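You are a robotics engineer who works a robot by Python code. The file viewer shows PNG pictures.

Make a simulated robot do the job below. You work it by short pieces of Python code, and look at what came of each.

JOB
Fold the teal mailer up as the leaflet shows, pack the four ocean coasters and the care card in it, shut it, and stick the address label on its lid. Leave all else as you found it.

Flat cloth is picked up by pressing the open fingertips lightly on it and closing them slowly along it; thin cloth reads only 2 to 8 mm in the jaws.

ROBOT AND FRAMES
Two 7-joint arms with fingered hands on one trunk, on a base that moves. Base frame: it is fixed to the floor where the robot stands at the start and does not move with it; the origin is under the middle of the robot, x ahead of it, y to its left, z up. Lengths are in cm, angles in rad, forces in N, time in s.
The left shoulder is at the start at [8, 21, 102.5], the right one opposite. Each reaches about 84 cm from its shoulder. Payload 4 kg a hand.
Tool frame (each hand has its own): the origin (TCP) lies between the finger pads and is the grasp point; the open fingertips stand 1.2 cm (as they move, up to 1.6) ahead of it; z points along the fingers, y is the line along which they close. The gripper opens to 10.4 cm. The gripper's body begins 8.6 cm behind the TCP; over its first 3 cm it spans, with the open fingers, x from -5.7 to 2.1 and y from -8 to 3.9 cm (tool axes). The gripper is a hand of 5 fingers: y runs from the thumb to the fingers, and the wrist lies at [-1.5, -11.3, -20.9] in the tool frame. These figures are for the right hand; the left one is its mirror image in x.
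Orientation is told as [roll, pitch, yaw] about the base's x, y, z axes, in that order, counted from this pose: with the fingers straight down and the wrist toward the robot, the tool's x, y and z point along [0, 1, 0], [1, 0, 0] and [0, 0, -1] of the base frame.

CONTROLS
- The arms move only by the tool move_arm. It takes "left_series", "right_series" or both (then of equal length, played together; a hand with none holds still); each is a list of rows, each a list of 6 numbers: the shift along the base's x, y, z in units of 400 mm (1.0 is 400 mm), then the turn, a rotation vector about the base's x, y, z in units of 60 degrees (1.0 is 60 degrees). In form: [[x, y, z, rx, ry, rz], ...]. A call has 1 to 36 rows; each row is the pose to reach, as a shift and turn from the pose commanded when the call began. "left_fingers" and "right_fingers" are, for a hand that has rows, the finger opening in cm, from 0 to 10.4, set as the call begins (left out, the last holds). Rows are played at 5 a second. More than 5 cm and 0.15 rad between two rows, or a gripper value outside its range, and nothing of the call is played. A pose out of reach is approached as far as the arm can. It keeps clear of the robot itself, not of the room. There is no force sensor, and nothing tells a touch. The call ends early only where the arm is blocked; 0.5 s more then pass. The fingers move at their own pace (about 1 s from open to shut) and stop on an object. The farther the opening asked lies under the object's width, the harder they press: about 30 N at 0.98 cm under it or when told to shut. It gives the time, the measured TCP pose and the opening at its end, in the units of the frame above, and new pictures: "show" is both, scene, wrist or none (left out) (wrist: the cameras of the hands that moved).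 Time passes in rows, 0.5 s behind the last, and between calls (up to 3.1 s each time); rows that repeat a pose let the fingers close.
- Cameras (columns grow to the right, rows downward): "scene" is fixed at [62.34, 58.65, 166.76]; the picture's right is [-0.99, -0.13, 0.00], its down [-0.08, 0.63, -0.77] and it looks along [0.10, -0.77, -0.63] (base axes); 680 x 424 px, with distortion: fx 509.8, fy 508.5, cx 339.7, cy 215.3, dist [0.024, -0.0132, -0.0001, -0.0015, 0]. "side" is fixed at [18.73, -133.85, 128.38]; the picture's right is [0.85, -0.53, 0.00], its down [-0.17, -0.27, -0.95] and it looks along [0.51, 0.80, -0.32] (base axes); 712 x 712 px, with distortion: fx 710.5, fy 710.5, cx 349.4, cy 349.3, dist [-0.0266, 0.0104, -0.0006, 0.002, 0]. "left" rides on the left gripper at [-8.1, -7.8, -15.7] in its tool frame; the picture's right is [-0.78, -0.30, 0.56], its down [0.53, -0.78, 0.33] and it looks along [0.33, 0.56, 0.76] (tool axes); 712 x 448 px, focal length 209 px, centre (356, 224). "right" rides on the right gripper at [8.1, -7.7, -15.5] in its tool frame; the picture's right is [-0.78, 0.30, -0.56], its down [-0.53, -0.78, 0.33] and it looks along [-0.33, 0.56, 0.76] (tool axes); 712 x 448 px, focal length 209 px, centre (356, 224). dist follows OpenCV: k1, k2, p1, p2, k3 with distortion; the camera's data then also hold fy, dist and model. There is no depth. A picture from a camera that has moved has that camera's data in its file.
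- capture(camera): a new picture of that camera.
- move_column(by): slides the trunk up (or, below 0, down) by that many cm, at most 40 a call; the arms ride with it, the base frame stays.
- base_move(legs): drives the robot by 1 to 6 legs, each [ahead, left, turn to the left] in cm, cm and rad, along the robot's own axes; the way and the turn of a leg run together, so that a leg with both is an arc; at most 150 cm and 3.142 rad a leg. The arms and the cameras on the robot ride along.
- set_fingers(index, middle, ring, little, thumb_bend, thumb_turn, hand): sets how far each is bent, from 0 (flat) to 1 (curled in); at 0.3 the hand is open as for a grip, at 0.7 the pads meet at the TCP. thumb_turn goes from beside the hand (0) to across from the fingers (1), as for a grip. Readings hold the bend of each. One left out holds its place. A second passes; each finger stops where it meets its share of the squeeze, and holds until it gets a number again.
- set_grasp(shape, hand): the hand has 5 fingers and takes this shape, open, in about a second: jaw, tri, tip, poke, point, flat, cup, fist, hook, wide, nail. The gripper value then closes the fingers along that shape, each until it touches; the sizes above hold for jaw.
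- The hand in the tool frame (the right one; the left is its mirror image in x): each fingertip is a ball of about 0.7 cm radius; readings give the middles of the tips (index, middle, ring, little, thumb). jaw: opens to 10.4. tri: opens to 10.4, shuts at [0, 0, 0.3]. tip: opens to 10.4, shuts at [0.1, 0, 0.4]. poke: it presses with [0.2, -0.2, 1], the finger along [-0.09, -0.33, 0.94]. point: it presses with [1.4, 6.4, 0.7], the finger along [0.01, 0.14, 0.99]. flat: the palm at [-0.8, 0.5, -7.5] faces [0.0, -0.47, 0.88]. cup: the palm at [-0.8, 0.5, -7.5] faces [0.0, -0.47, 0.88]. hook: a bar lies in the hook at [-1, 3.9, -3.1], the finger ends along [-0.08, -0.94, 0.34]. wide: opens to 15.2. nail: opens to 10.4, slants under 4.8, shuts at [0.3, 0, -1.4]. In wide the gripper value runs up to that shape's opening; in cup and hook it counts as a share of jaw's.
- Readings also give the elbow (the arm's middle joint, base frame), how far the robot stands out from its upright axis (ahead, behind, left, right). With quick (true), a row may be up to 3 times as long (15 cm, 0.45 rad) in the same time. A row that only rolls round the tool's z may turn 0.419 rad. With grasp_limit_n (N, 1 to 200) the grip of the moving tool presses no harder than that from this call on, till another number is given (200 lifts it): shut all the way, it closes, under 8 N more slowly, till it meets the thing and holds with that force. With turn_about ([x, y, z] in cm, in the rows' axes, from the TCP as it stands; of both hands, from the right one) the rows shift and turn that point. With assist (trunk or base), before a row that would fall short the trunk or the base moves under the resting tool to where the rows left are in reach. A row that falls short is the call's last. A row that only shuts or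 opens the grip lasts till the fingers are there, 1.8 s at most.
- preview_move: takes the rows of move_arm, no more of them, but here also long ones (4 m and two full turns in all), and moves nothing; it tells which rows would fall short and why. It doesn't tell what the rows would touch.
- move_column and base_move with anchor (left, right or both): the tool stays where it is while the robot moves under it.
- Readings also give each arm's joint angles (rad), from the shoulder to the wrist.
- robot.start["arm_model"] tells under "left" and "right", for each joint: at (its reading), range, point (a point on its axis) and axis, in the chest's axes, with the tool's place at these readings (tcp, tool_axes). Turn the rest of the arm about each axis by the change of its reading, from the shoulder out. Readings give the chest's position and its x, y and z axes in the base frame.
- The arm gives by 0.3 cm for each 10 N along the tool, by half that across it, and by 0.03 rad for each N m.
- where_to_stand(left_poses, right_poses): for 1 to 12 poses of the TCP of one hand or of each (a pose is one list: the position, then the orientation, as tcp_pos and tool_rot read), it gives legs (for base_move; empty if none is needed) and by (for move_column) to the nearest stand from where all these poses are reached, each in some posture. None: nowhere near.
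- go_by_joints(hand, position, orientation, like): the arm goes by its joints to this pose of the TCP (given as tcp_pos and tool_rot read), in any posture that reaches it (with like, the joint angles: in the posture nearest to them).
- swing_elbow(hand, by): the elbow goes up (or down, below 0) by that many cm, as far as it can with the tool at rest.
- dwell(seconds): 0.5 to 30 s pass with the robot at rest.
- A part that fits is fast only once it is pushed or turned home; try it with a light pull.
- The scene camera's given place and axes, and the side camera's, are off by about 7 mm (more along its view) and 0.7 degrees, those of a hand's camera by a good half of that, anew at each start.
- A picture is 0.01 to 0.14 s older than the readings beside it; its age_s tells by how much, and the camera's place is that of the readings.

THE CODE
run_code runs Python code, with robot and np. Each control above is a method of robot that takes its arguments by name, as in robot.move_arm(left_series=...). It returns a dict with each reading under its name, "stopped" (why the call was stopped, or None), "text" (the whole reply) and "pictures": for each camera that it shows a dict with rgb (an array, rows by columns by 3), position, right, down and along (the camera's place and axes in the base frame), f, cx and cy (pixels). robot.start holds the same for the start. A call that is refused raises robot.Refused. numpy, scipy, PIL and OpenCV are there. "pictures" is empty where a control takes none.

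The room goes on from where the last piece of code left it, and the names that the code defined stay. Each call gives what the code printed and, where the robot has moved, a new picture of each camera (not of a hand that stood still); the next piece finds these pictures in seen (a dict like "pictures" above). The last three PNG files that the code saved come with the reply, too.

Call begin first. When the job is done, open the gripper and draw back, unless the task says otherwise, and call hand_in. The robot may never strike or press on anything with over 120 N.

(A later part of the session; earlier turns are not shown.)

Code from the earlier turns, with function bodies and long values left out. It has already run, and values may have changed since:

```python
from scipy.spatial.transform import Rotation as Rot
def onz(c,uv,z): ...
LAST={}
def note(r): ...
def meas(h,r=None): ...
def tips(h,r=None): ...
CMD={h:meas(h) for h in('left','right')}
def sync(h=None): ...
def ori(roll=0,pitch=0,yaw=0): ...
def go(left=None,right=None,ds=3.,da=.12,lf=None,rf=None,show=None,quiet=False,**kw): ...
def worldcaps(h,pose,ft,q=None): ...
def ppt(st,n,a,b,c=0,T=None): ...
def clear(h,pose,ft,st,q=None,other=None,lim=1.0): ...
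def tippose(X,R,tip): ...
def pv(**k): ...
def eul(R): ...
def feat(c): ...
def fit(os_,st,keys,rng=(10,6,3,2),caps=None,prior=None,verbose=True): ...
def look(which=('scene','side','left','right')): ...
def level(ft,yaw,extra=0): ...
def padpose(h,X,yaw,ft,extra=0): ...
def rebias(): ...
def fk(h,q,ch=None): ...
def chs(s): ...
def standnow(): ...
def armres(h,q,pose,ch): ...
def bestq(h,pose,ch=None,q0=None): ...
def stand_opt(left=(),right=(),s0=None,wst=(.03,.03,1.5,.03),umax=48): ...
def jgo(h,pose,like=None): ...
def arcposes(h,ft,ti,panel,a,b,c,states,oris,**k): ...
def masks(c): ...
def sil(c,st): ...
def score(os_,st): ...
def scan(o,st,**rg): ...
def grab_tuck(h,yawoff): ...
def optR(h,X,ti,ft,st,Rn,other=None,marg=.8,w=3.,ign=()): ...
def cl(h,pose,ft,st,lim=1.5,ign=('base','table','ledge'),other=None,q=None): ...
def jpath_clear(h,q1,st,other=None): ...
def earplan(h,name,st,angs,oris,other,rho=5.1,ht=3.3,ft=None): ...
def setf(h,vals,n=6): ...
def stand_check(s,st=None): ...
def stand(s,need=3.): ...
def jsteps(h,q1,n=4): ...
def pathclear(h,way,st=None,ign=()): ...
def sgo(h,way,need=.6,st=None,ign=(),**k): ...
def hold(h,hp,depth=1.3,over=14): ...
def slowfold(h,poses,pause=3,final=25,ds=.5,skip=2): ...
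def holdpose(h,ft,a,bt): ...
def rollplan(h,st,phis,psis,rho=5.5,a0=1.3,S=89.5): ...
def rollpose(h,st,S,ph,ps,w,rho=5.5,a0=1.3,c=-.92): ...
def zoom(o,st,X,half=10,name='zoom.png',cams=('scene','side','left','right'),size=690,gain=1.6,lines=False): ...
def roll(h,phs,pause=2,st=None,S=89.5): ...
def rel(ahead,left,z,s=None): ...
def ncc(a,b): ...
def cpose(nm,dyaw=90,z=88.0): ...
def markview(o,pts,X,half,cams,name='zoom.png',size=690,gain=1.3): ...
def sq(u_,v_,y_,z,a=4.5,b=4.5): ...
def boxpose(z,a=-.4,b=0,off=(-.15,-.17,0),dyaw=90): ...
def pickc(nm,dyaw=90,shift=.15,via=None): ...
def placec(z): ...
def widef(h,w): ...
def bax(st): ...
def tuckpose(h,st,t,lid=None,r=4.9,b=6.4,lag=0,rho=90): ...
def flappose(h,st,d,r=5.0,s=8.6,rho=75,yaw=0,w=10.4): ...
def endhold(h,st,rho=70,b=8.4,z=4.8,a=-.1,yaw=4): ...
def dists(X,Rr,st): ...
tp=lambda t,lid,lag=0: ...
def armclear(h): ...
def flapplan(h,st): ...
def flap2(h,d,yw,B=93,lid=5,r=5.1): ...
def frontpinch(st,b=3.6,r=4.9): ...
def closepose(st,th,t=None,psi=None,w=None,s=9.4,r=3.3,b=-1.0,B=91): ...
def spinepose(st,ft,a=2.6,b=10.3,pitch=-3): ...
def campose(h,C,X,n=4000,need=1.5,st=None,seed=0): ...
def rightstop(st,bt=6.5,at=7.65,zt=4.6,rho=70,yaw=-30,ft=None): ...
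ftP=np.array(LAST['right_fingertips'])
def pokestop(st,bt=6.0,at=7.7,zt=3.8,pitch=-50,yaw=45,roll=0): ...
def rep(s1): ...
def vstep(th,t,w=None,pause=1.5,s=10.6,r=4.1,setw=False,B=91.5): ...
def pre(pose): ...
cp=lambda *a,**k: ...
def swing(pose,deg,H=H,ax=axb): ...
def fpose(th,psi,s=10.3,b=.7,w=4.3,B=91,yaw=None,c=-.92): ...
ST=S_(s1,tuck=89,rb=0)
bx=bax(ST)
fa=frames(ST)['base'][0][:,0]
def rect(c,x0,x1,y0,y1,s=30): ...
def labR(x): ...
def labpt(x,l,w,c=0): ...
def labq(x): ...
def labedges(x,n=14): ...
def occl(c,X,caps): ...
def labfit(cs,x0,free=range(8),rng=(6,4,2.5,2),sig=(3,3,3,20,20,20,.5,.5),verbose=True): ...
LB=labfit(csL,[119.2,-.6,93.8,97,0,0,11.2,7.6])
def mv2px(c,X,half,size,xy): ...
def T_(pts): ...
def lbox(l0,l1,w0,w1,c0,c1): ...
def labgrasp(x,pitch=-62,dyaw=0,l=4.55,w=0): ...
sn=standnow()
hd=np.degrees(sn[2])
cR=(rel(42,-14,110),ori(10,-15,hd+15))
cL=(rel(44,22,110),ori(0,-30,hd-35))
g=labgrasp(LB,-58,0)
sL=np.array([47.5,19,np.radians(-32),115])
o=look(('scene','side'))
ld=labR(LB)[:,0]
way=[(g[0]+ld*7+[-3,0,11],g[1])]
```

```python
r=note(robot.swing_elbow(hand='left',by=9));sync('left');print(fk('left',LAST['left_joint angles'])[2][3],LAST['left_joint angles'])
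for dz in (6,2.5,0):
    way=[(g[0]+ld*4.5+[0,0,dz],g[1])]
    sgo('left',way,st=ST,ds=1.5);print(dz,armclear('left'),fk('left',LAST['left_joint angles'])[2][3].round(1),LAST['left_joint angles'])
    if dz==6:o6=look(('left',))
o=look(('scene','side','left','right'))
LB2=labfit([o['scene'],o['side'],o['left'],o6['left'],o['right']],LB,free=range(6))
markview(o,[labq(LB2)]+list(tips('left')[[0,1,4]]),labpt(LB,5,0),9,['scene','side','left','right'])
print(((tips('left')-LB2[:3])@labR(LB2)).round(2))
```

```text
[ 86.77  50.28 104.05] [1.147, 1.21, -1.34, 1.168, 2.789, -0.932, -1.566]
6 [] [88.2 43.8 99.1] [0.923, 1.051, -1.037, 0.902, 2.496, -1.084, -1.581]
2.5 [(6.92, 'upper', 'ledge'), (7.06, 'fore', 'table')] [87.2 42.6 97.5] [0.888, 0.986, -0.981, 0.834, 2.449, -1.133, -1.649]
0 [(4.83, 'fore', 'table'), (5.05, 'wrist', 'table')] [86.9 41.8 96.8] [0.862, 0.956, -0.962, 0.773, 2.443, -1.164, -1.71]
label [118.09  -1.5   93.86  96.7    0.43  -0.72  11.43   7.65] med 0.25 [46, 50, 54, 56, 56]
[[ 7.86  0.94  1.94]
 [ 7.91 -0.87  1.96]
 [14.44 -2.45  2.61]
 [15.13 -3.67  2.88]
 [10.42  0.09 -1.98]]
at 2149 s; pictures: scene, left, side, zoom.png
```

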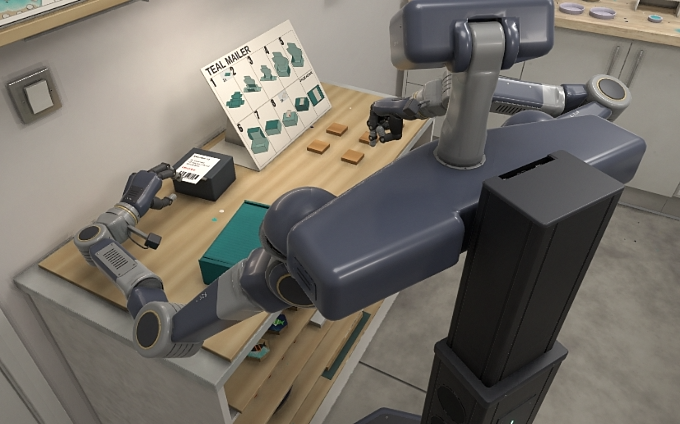

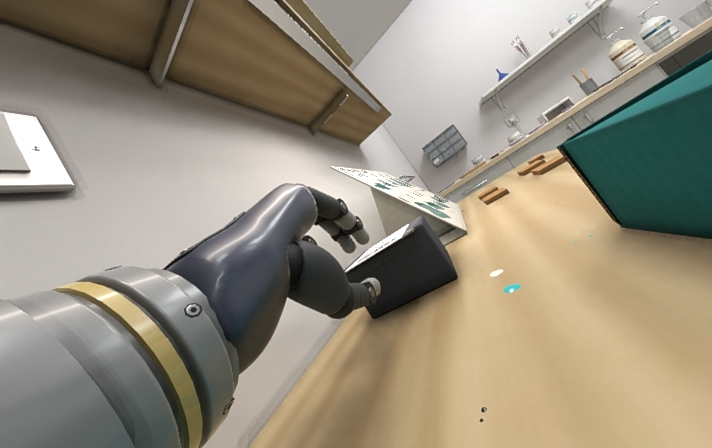

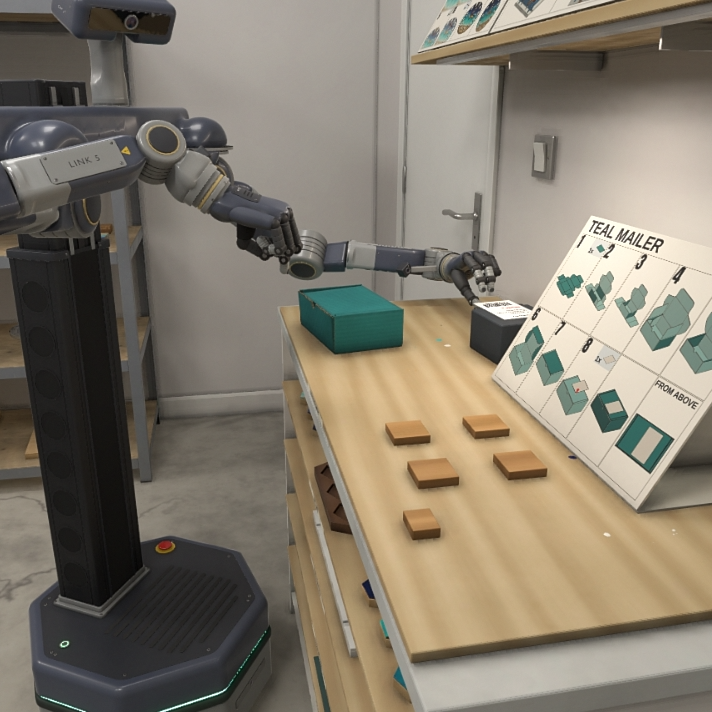

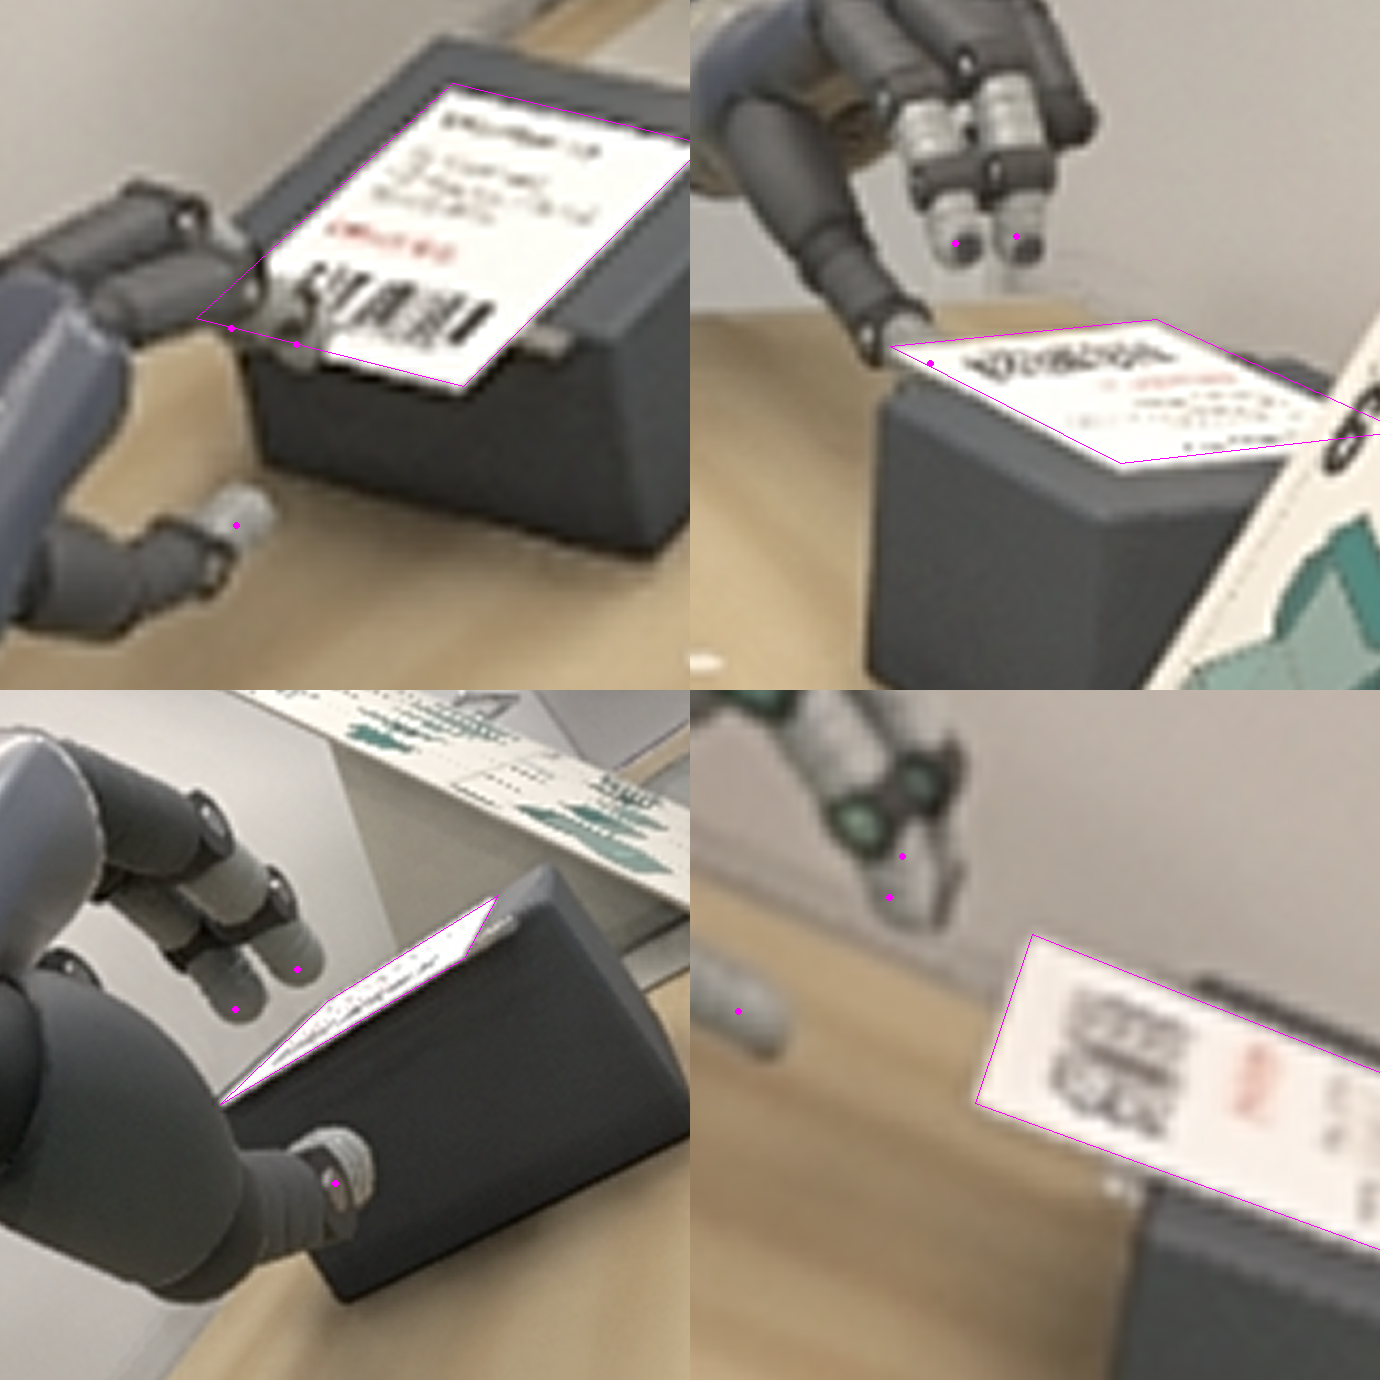

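```python
LB=np.array([118.08,-1.47,93.78,96.8,0,0,11.43,7.65]);ld=labR(LB)[:,0]
g=labgrasp(LB,-58,0,l=4.3);g=(g[0]-[0,0,.1],g[1])
pv(left=[g]);go(left=g,ds=.7)
print(armclear('left'))
o=look(('scene','side','left','right'))
markview(o,[labq(LB)]+list(tips('left')[[0,1,4]]),labpt(LB,4,0),8,['scene','side','left','right'])
print(((tips('left')-LB[:3])@labR(LB)).round(2))
```

```text
every row is in reach
left tcp [117.76   3.07  94.18] err [0.2  0.14 0.06] rot err 0.3 w 3.2 q [0.726, 0.979, -0.916, 0.698, 2.447, -1.107, -1.738]
[(4.85, 'fore', 'table'), (5.26, 'wrist', 'table')]
[[ 3.01  0.67  2.11]
 [ 3.06 -1.14  2.15]
 [ 9.59 -2.72  2.78]
 [10.28 -3.94  3.06]
 [ 5.54 -0.24 -1.82]]
at 2151 s; pictures: scene, left, side, zoom.png
```

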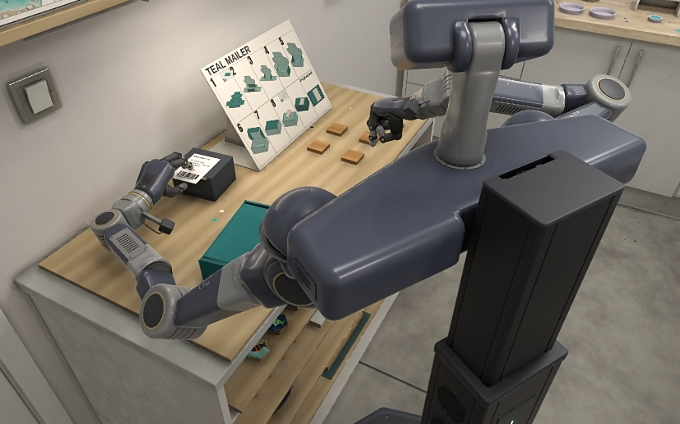

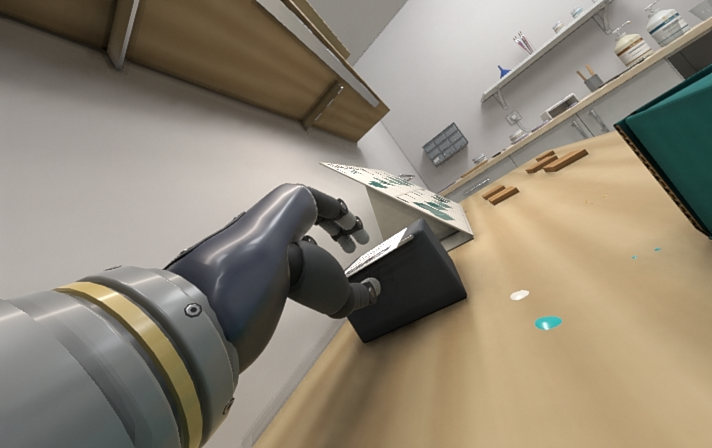

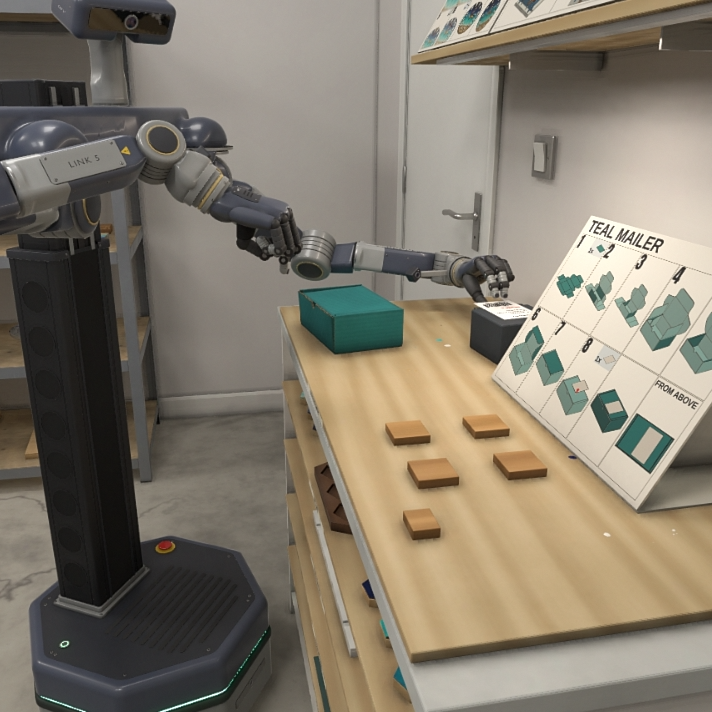

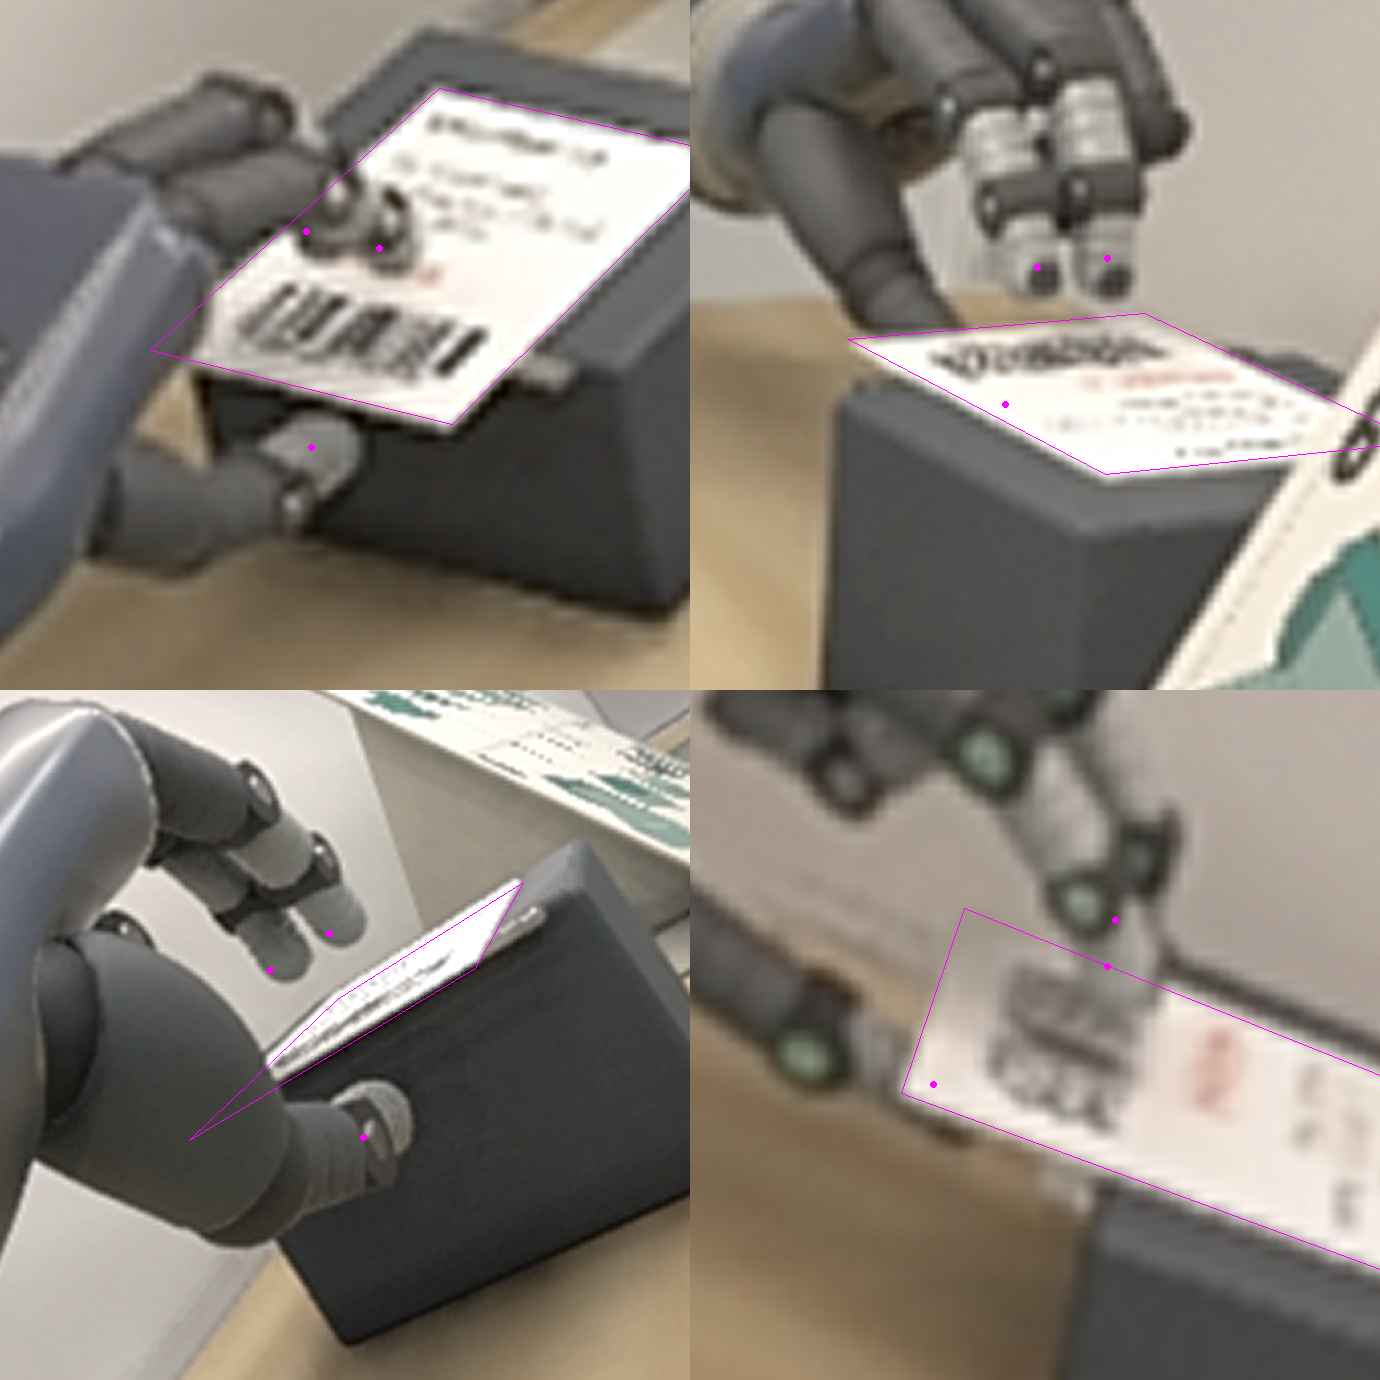

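```python
go(left=(g[0]+[-.15,-.05,0],g[1]),lf=1.6,quiet=True)
go(left=CMD['left'],lf=0,quiet=True,grasp_limit_n=6);note(robot.dwell(seconds=1.5))
print(LAST['left_gripper_width'],LAST['left_fingertips'])
o=look(('scene','side','left','right'))
markview(o,[labq(LB)],labpt(LB,2,0),9,['scene','side','left','right'])
print(((tips('left')-LB[:3])@labR(LB)).round(2))
```

```text
0.31 [[-0.74, 0.53, 0.39], [0.91, 0.7, 0.33], [2.48, -0.56, -6.46], [3.66, -0.6, -7.13], [-0.01, -0.98, 0.21]]
[[ 3.95  0.85  0.6 ]
 [ 3.91 -0.8   0.79]
 [10.35 -2.34  3.31]
 [10.95 -3.52  3.63]
 [ 4.9   0.11 -0.58]]
at 2155 s; pictures: scene, left, side, zoom.png
```

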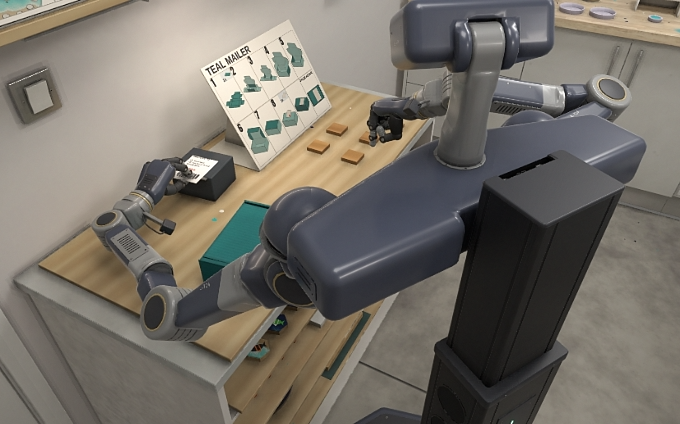

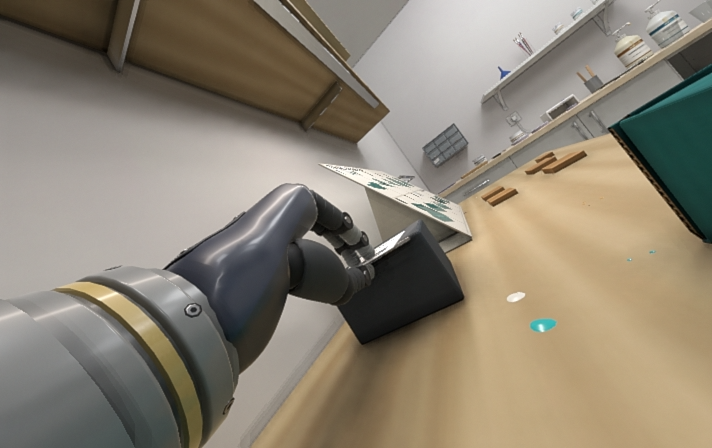

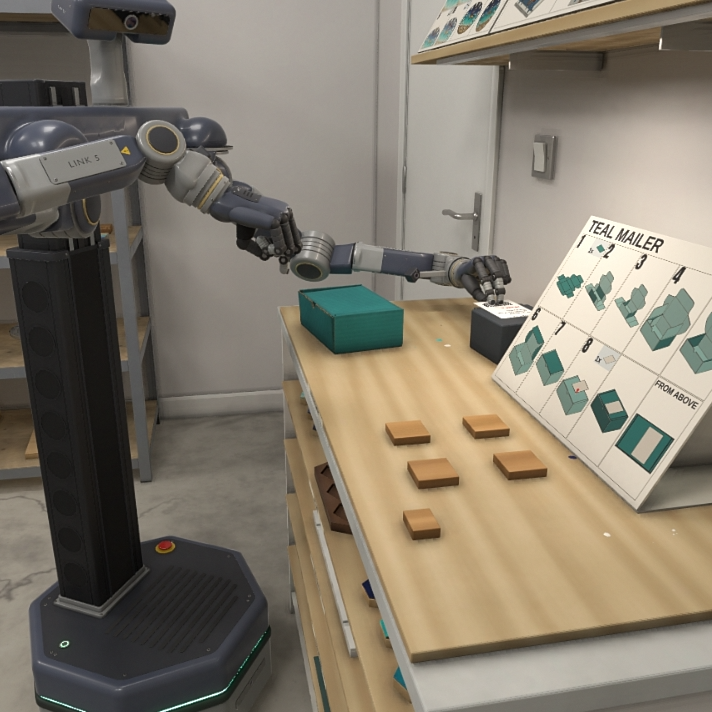

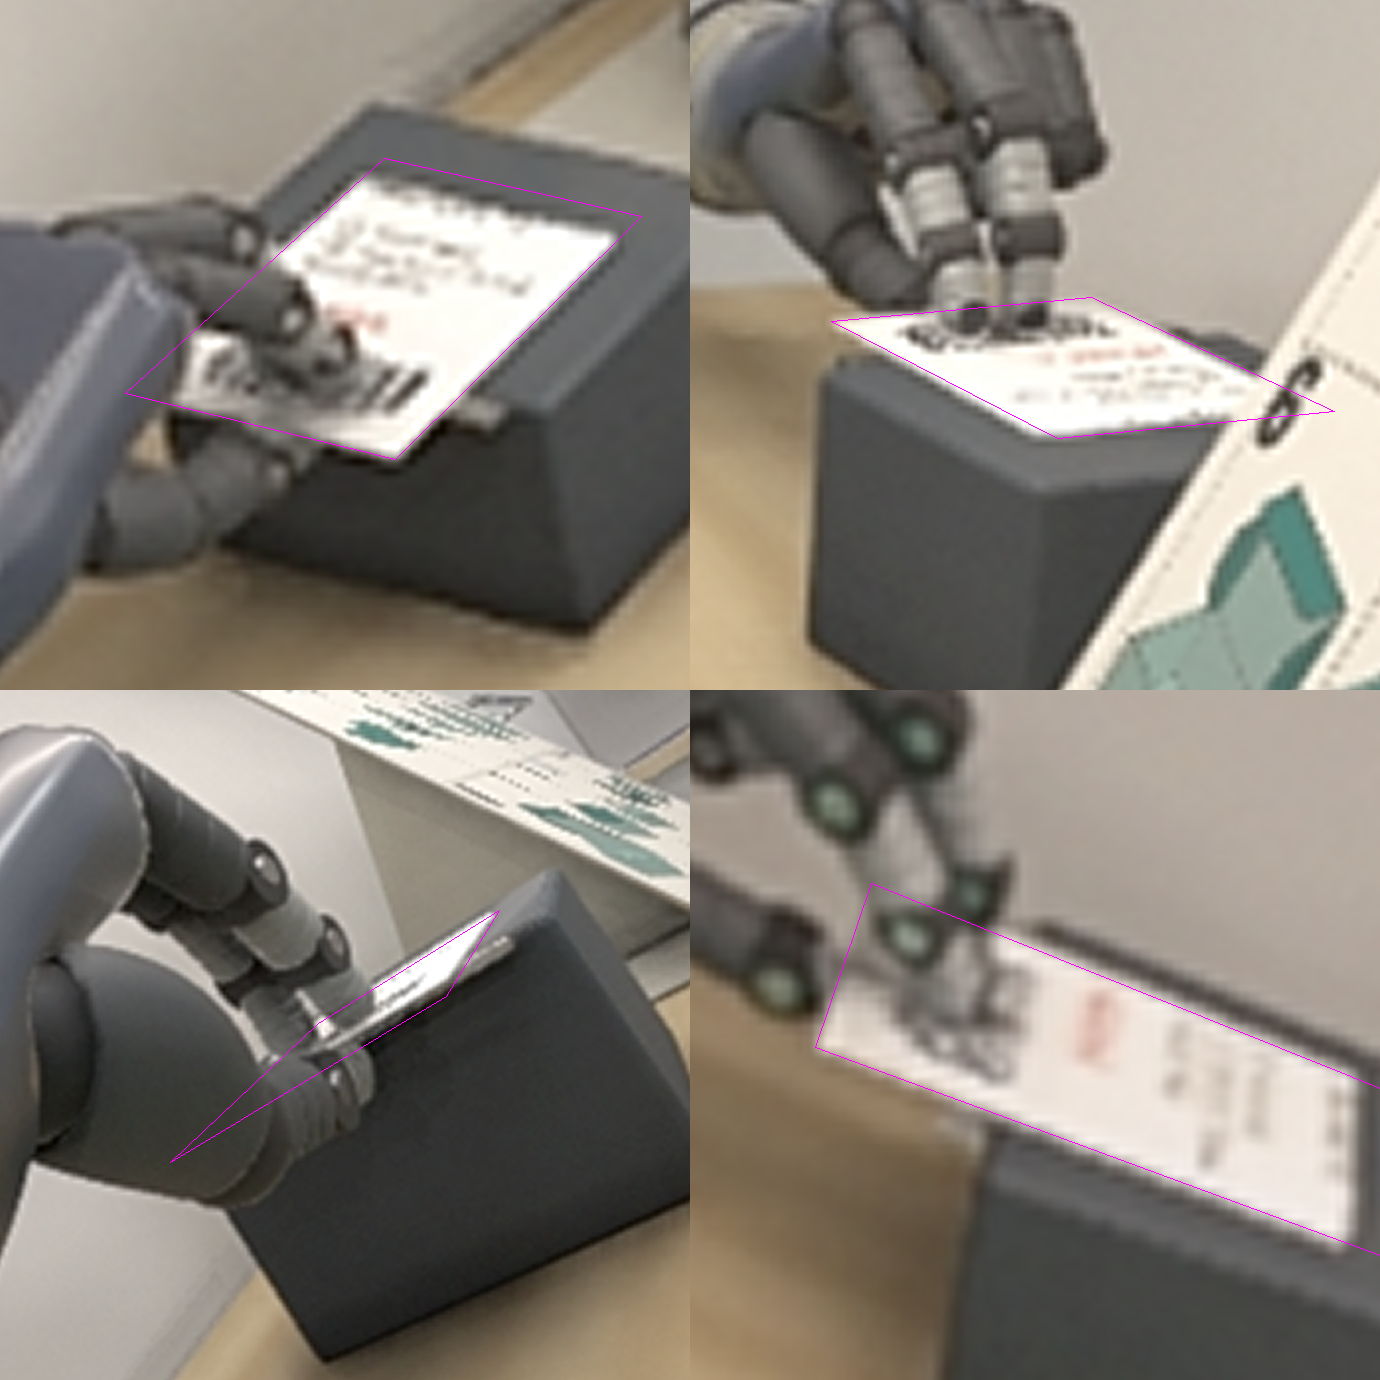

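```python
g0=CMD['left'];Xp=g0[0]+g0[1]@np.array([0,-.2,.3])
def hold(dz,pitch,back=0): return tippose(Xp+[0,0,dz]+ld*back,ori(0,pitch,LB[3]-180),[0,-.2,.3])
way=[hold(.8,-60,0),hold(1.8,-64,0),hold(3.2,-69,.2)]
pv(left=way);go(left=way,ds=.25,da=.03);print(armclear('left'))
print(LAST['left_gripper_width'],LAST['left_fingertips'])
o=look(('scene','side','left','right'))
markview(o,[labq(LB)],labpt(LB,2,0,1),10,['scene','side','left','right'])
```

```text
every row is in reach
left tcp [117.45   3.23  97.23] err [ 0.08  0.09 -0.06] rot err 0.3 w 0.01 q [0.665, 0.918, -0.707, 0.67, 2.463, -1.203, -1.805]
[(3.43, 'fore', 'table'), (3.76, 'wrist', 'table')]
0.01 [[-0.82, 0.52, 0.42], [0.92, 0.44, 0.34], [2.42, -0.4, -6.46], [3.66, -0.6, -7.13], [-0.06, -0.62, 0.22]]
at 2158 s; pictures: scene, left, side, zoom.png
```

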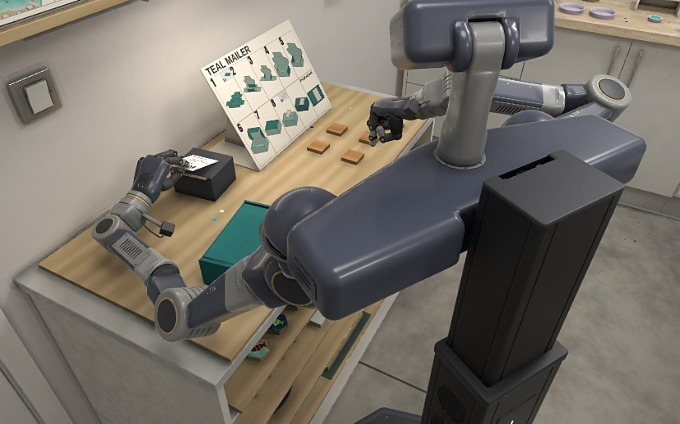

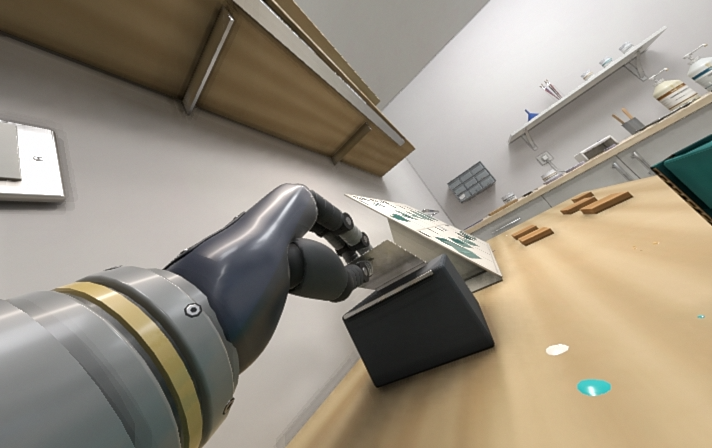

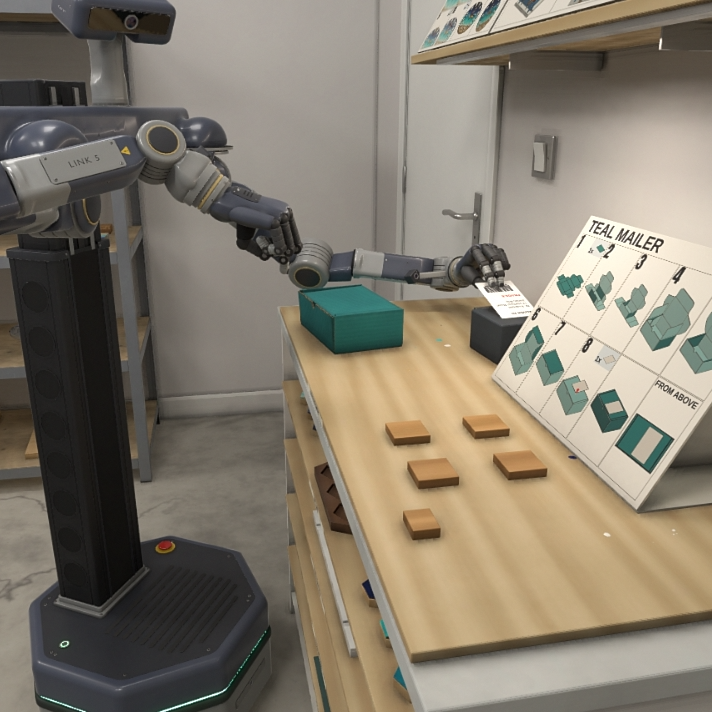

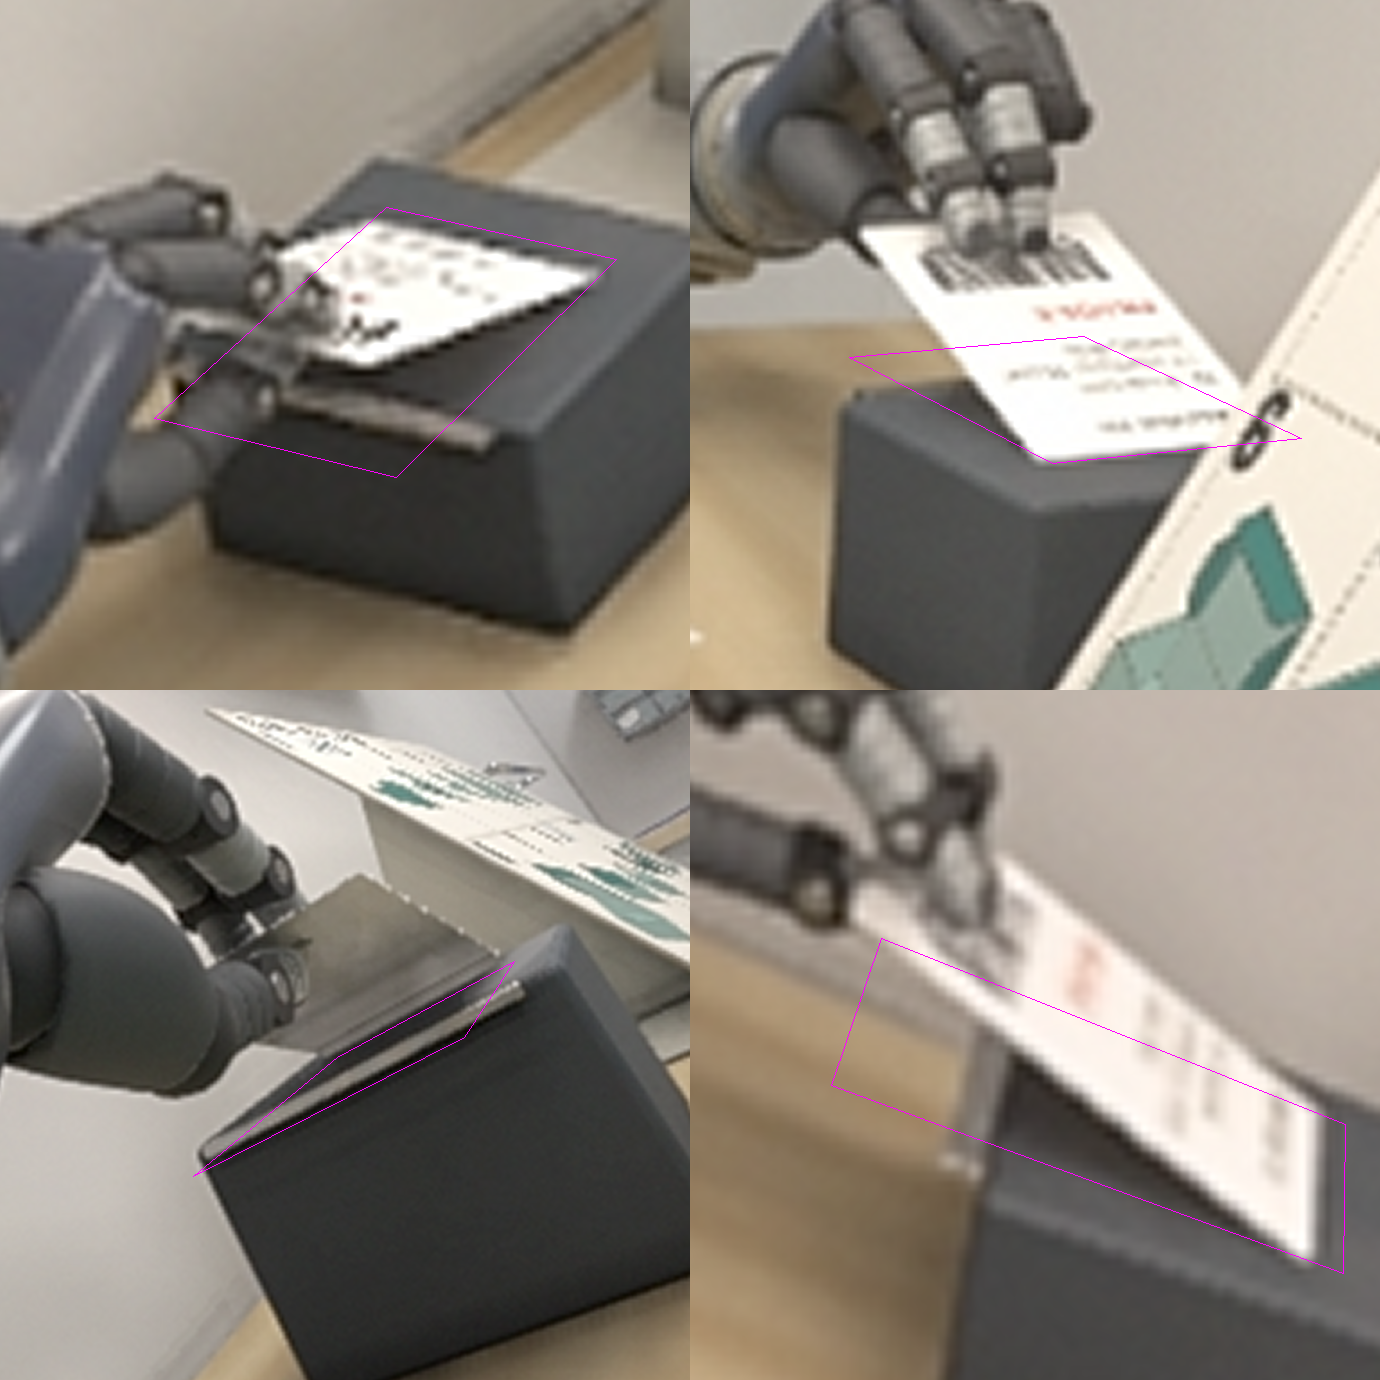

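```python
way=[hold(5,-72,.3),hold(8,-74,1),hold(11,-75,3)]
pv(left=way);go(left=way,ds=.4,da=.03);print(armclear('left'))
print(LAST['left_gripper_width'],LAST['left_fingertips'])
o=look(('scene','side','left','right'))
p,R=meas('left');Xq=p+R@np.array([0,-.1,.3]);best=None
for tilt in (-10,-18,-26):
    x=np.r_[0,0,0,LB[3],tilt,0,LB[6:]];x[:3]=Xq-labR(x)[:,0]*4.4
    x=labfit([o['scene'],o['side'],o['right']],x,free=range(6))
    if tilt==-18:LH=x
markview(o,[labq(LH)],LH[:3],10,['scene','side','left','right'])
```

```text
every row is in reach
left tcp [117.06   6.14 105.07] err [0.02 0.19 0.01] rot err 0.3 w 0.05 q [0.721, 0.915, -0.595, 0.841, 2.417, -1.19, -1.644]
[(4.1, 'upper', 'table'), (4.73, 'upper', 'ledge')]
0.05 [[-0.82, 0.52, 0.42], [0.81, 0.34, 0.38], [2.42, -0.4, -6.46], [3.66, -0.6, -7.13], [-0.06, -0.62, 0.22]]
label [117.68   1.81 103.29  97.81 -21.64   2.03  11.43   7.65] med 0.21 [34, 48, 40]
label [117.69   1.81 103.29  97.67 -21.6    1.97  11.43   7.65] med 0.09 [34, 48, 40]
label [117.69   1.81 103.29  97.72 -21.59   2.    11.43   7.65] med 0.23 [34, 48, 40]
at 2163 s; pictures: scene, left, side, zoom.png
```

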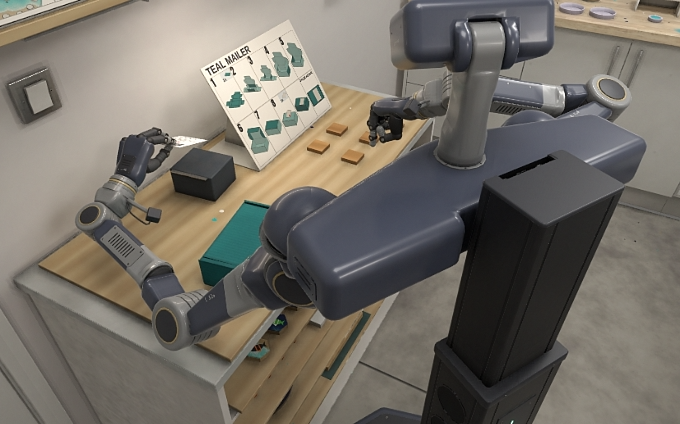

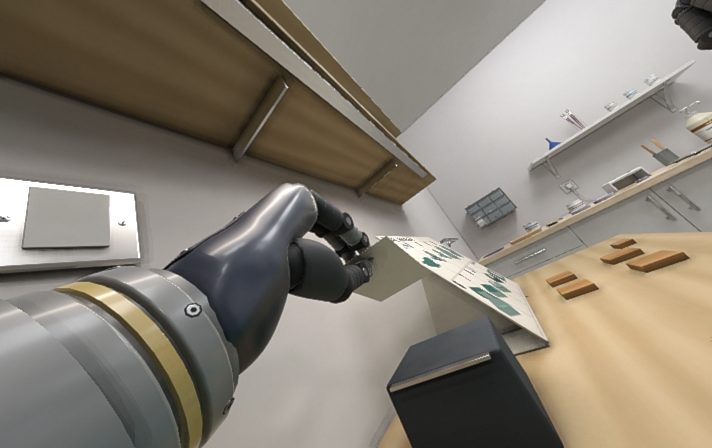

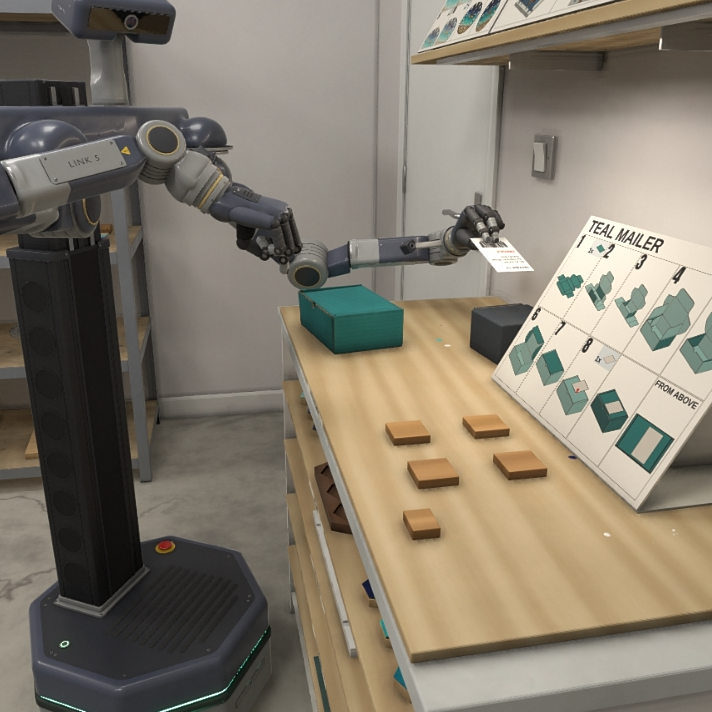

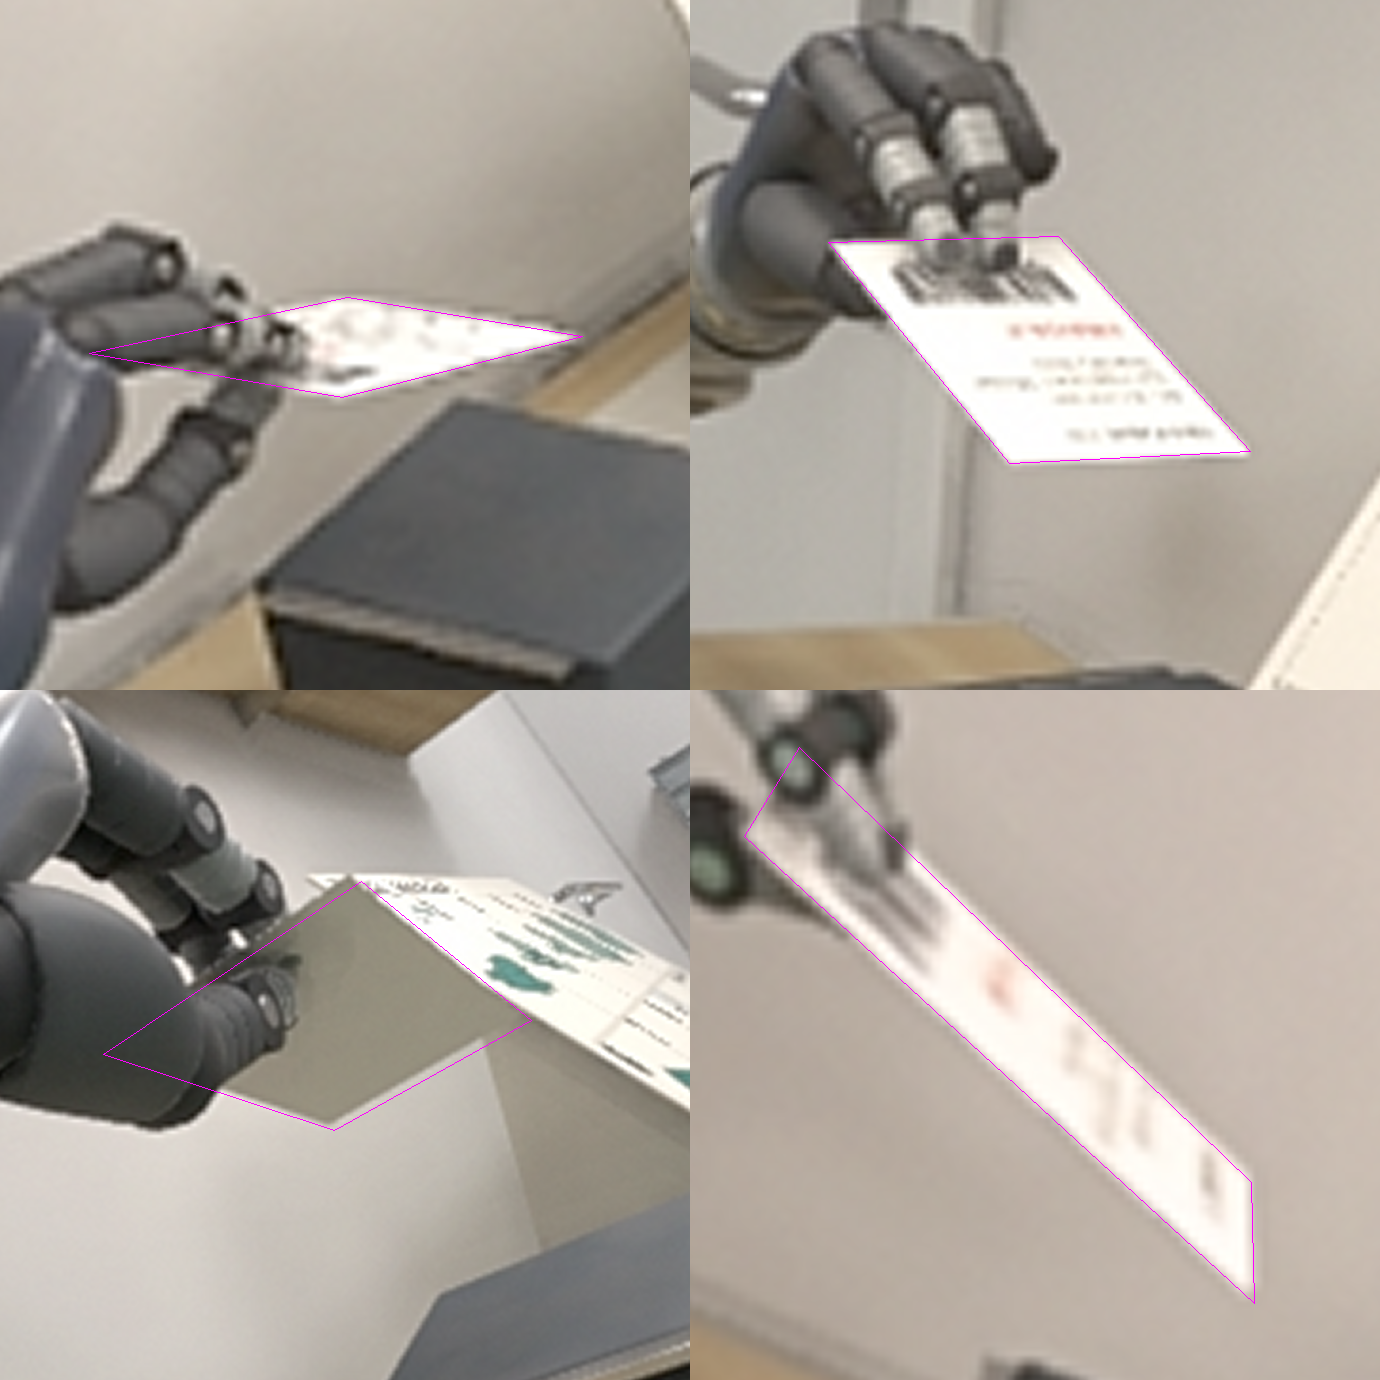

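```python
def inhand(x):
    p,R=meas('left');return (R.T@(np.array(x[:3])-p),R.T@labR(x))
def labfromhand(pose=None):
    p,R=pose or meas('left');c=p+R@IH[0];M=R@IH[1];e=Rot.from_matrix(M).as_euler('ZYX',degrees=True);return np.r_[c,e,LB[6:]]
IH=inhand(LH);print(IH[0].round(2),IH[1].round(3))
ZL=93.3
def layx(st,phi,dz=0,da=0,db=0):
    E=ppt(st,'base',-5.72+da,2.0+db);E[2]=ZL+dz;x=np.r_[0,0,0,st['yaw'],-phi,0,LB[6:]];x[:3]=E+labR(x)[:,0]*LB[6]/2;return x
def laypose(x):
    R=labR(x)@IH[1].T;return (np.array(x[:3])-R@IH[0],R)
gl=laypose(layx(ST,21));print(gl[0].round(1),eul(gl[1]))
ftL=np.array(LAST['left_fingertips']);print(cl('left',gl,ftL,ST,lim=3,ign=()))
def pinpose(st,a,b,z,roll,pitch,yaw):
    X=ppt(st,'base',a,b);X[2]=z;return tippose(X,ori(roll,pitch,st['yaw']+180+yaw),ftP[0])
Lc=worldcaps('left',gl,ftL)
for ro,pt,yw in ((0,-20,60),(15,-10,60),(20,-20,45),(28,0,60),(10,-30,80),(20,-10,30)):
    h=pinpose(ST,-5.4,2,94.4,ro,pt,yw)
    print((ro,pt,yw),[x for x in clear('right',h,ftP,ST,None,Lc,9) if x[2]=='other'][:1],[x for x in clear('right',h,ftP,ST,None,None,3) if x[1] not in('t0','m0')][:2])
    stand_opt(left=[gl,(gl[0]+fa*6,gl[1])],right=[h],s0=[36,-12,.6,116])
```

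```text
[ 0.1  -0.58  4.69] [[-0.01 -1.    0.04]
 [ 0.11  0.04  0.99]
 [-0.99  0.01  0.11]]
[88.   9.7 97.1] [  8. -75.   0.]
m4/F:2.0 t4/F:2.2 m4/lid:2.2 m4/tuck:2.2 t4/lid:2.4 t4/tuck:2.4 m2/F:2.6 t2/F:2.6
(0, -20, 60) [(5.09, 'p4', 'other')] [(2.63, 'm4', 'lid'), (2.78, 't4', 'lid')]
stand 38.0 -28.0 42.0 107.5 cost 0.9
  left [ 0.34  0.62 -1.01  1.48  1.08  0.18 -0.62] 0.3
  left [ 0.59  0.46 -1.14  1.71  0.92  0.08 -0.53] 0.4
  right [ 0.48  1.29 -1.    1.19  1.02 -0.96  0.05] 0.0
(15, -10, 60) [(6.48, 'm4', 'other')] []
stand 40.1 -26.6 45.0 108.5 cost 0.9
  left [ 0.34  0.58 -1.06  1.52  1.08  0.2  -0.63] 0.4
  left [ 0.63  0.43 -1.24  1.74  0.88  0.11 -0.51] 0.4
  right [ 0.55  1.33 -0.98  1.08  1.34 -1.13 -0.02] 0.0
(20, -20, 45) [(5.28, 'p4', 'other')] [(2.52, 'm2', 'B'), (2.52, 'm2', 'lid')]
stand 38.1 -28.3 42.0 107.1 cost 0.9
  left [ 0.35  0.63 -1.    1.49  1.08  0.16 -0.61] 0.3
  left [ 0.6   0.47 -1.13  1.72  0.92  0.07 -0.52] 0.4
  right [ 0.51  1.25 -0.97  1.18  1.1  -0.91  0.28] 0.0
(28, 0, 60) [(7.39, 'm4', 'other')] []
stand 42.2 -25.4 48.1 109.1 cost 1.0
  left [ 0.33  0.55 -1.11  1.55  1.07  0.21 -0.64] 0.4
  left [ 0.66  0.4  -1.33  1.77  0.84  0.13 -0.49] 0.4
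  right [ 0.61  1.35 -0.99  0.98  1.55 -1.29  0.02] 0.1
(10, -30, 80) [(7.41, 'm4', 'other')] [(1.99, 'm4', 'lid'), (2.0, 'p4', 'Ip')]
stand 40.8 -27.8 45.4 107.1 cost 1.0
  left [ 0.35  0.6  -1.03  1.54  1.08  0.15 -0.62] 0.3
  left [ 0.63  0.46 -1.21  1.77  0.88  0.06 -0.48] 0.4
  right [ 0.6   1.21 -0.9   1.05  1.69 -1.01 -0.66] 0.0
(20, -10, 30) [(3.93, 'p4', 'other')] [(2.89, 'm2', 'B'), (2.89, 'm2', 'lid')]
stand 37.8 -27.5 41.9 108.0 cost 0.9
  left [ 0.34  0.62 -1.02  1.47  1.08  0.2  -0.62] 0.3
  left [ 0.59  0.45 -1.15  1.7   0.93  0.1  -0.55] 0.4
  right [ 0.46  1.33 -1.04  1.18  0.9  -1.08  0.71] 0.0
at 2163 s; pictures: none, as the robot has not moved
```

```python
s=np.array([40,-25,np.radians(45),113.]);sn=standnow();dth=s[2]-sn[2]
hP=pinpose(ST,-5.4,2,94.4,15,-10,60)
print(bestq('left',gl,chs(s)),bestq('right',hP,chs(s)))
cL=pre((gl[0]+fa*6-bx*4+[0,0,12],gl[1]));print(cL[0],eul(cL[1]),meas('right')[0],eul(meas('right')[1]))
p,R=CMD['left']
way=[(p+[-10,6,6],R),cL]
print(pathclear('left',way,ST));pv(left=way)
```

```text
(array([ 0.36,  0.54, -1.17,  1.44,  0.92,  0.33, -0.5 ]), np.float64(0.40636135490479564)) (array([ 0.61,  1.22, -1.02,  1.14,  1.31, -1.08, -0.05]), np.float64(0.019220332504948753))
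[ 93.49 -12.41 111.13] [  8. -75. -76.] [ 75.9  -14.91 106.05] [ 10. -15. -16.]
(7.7, 'wrist', 'Im', '14/21')
every row is in reach
at 2163 s; pictures: scene, side
```

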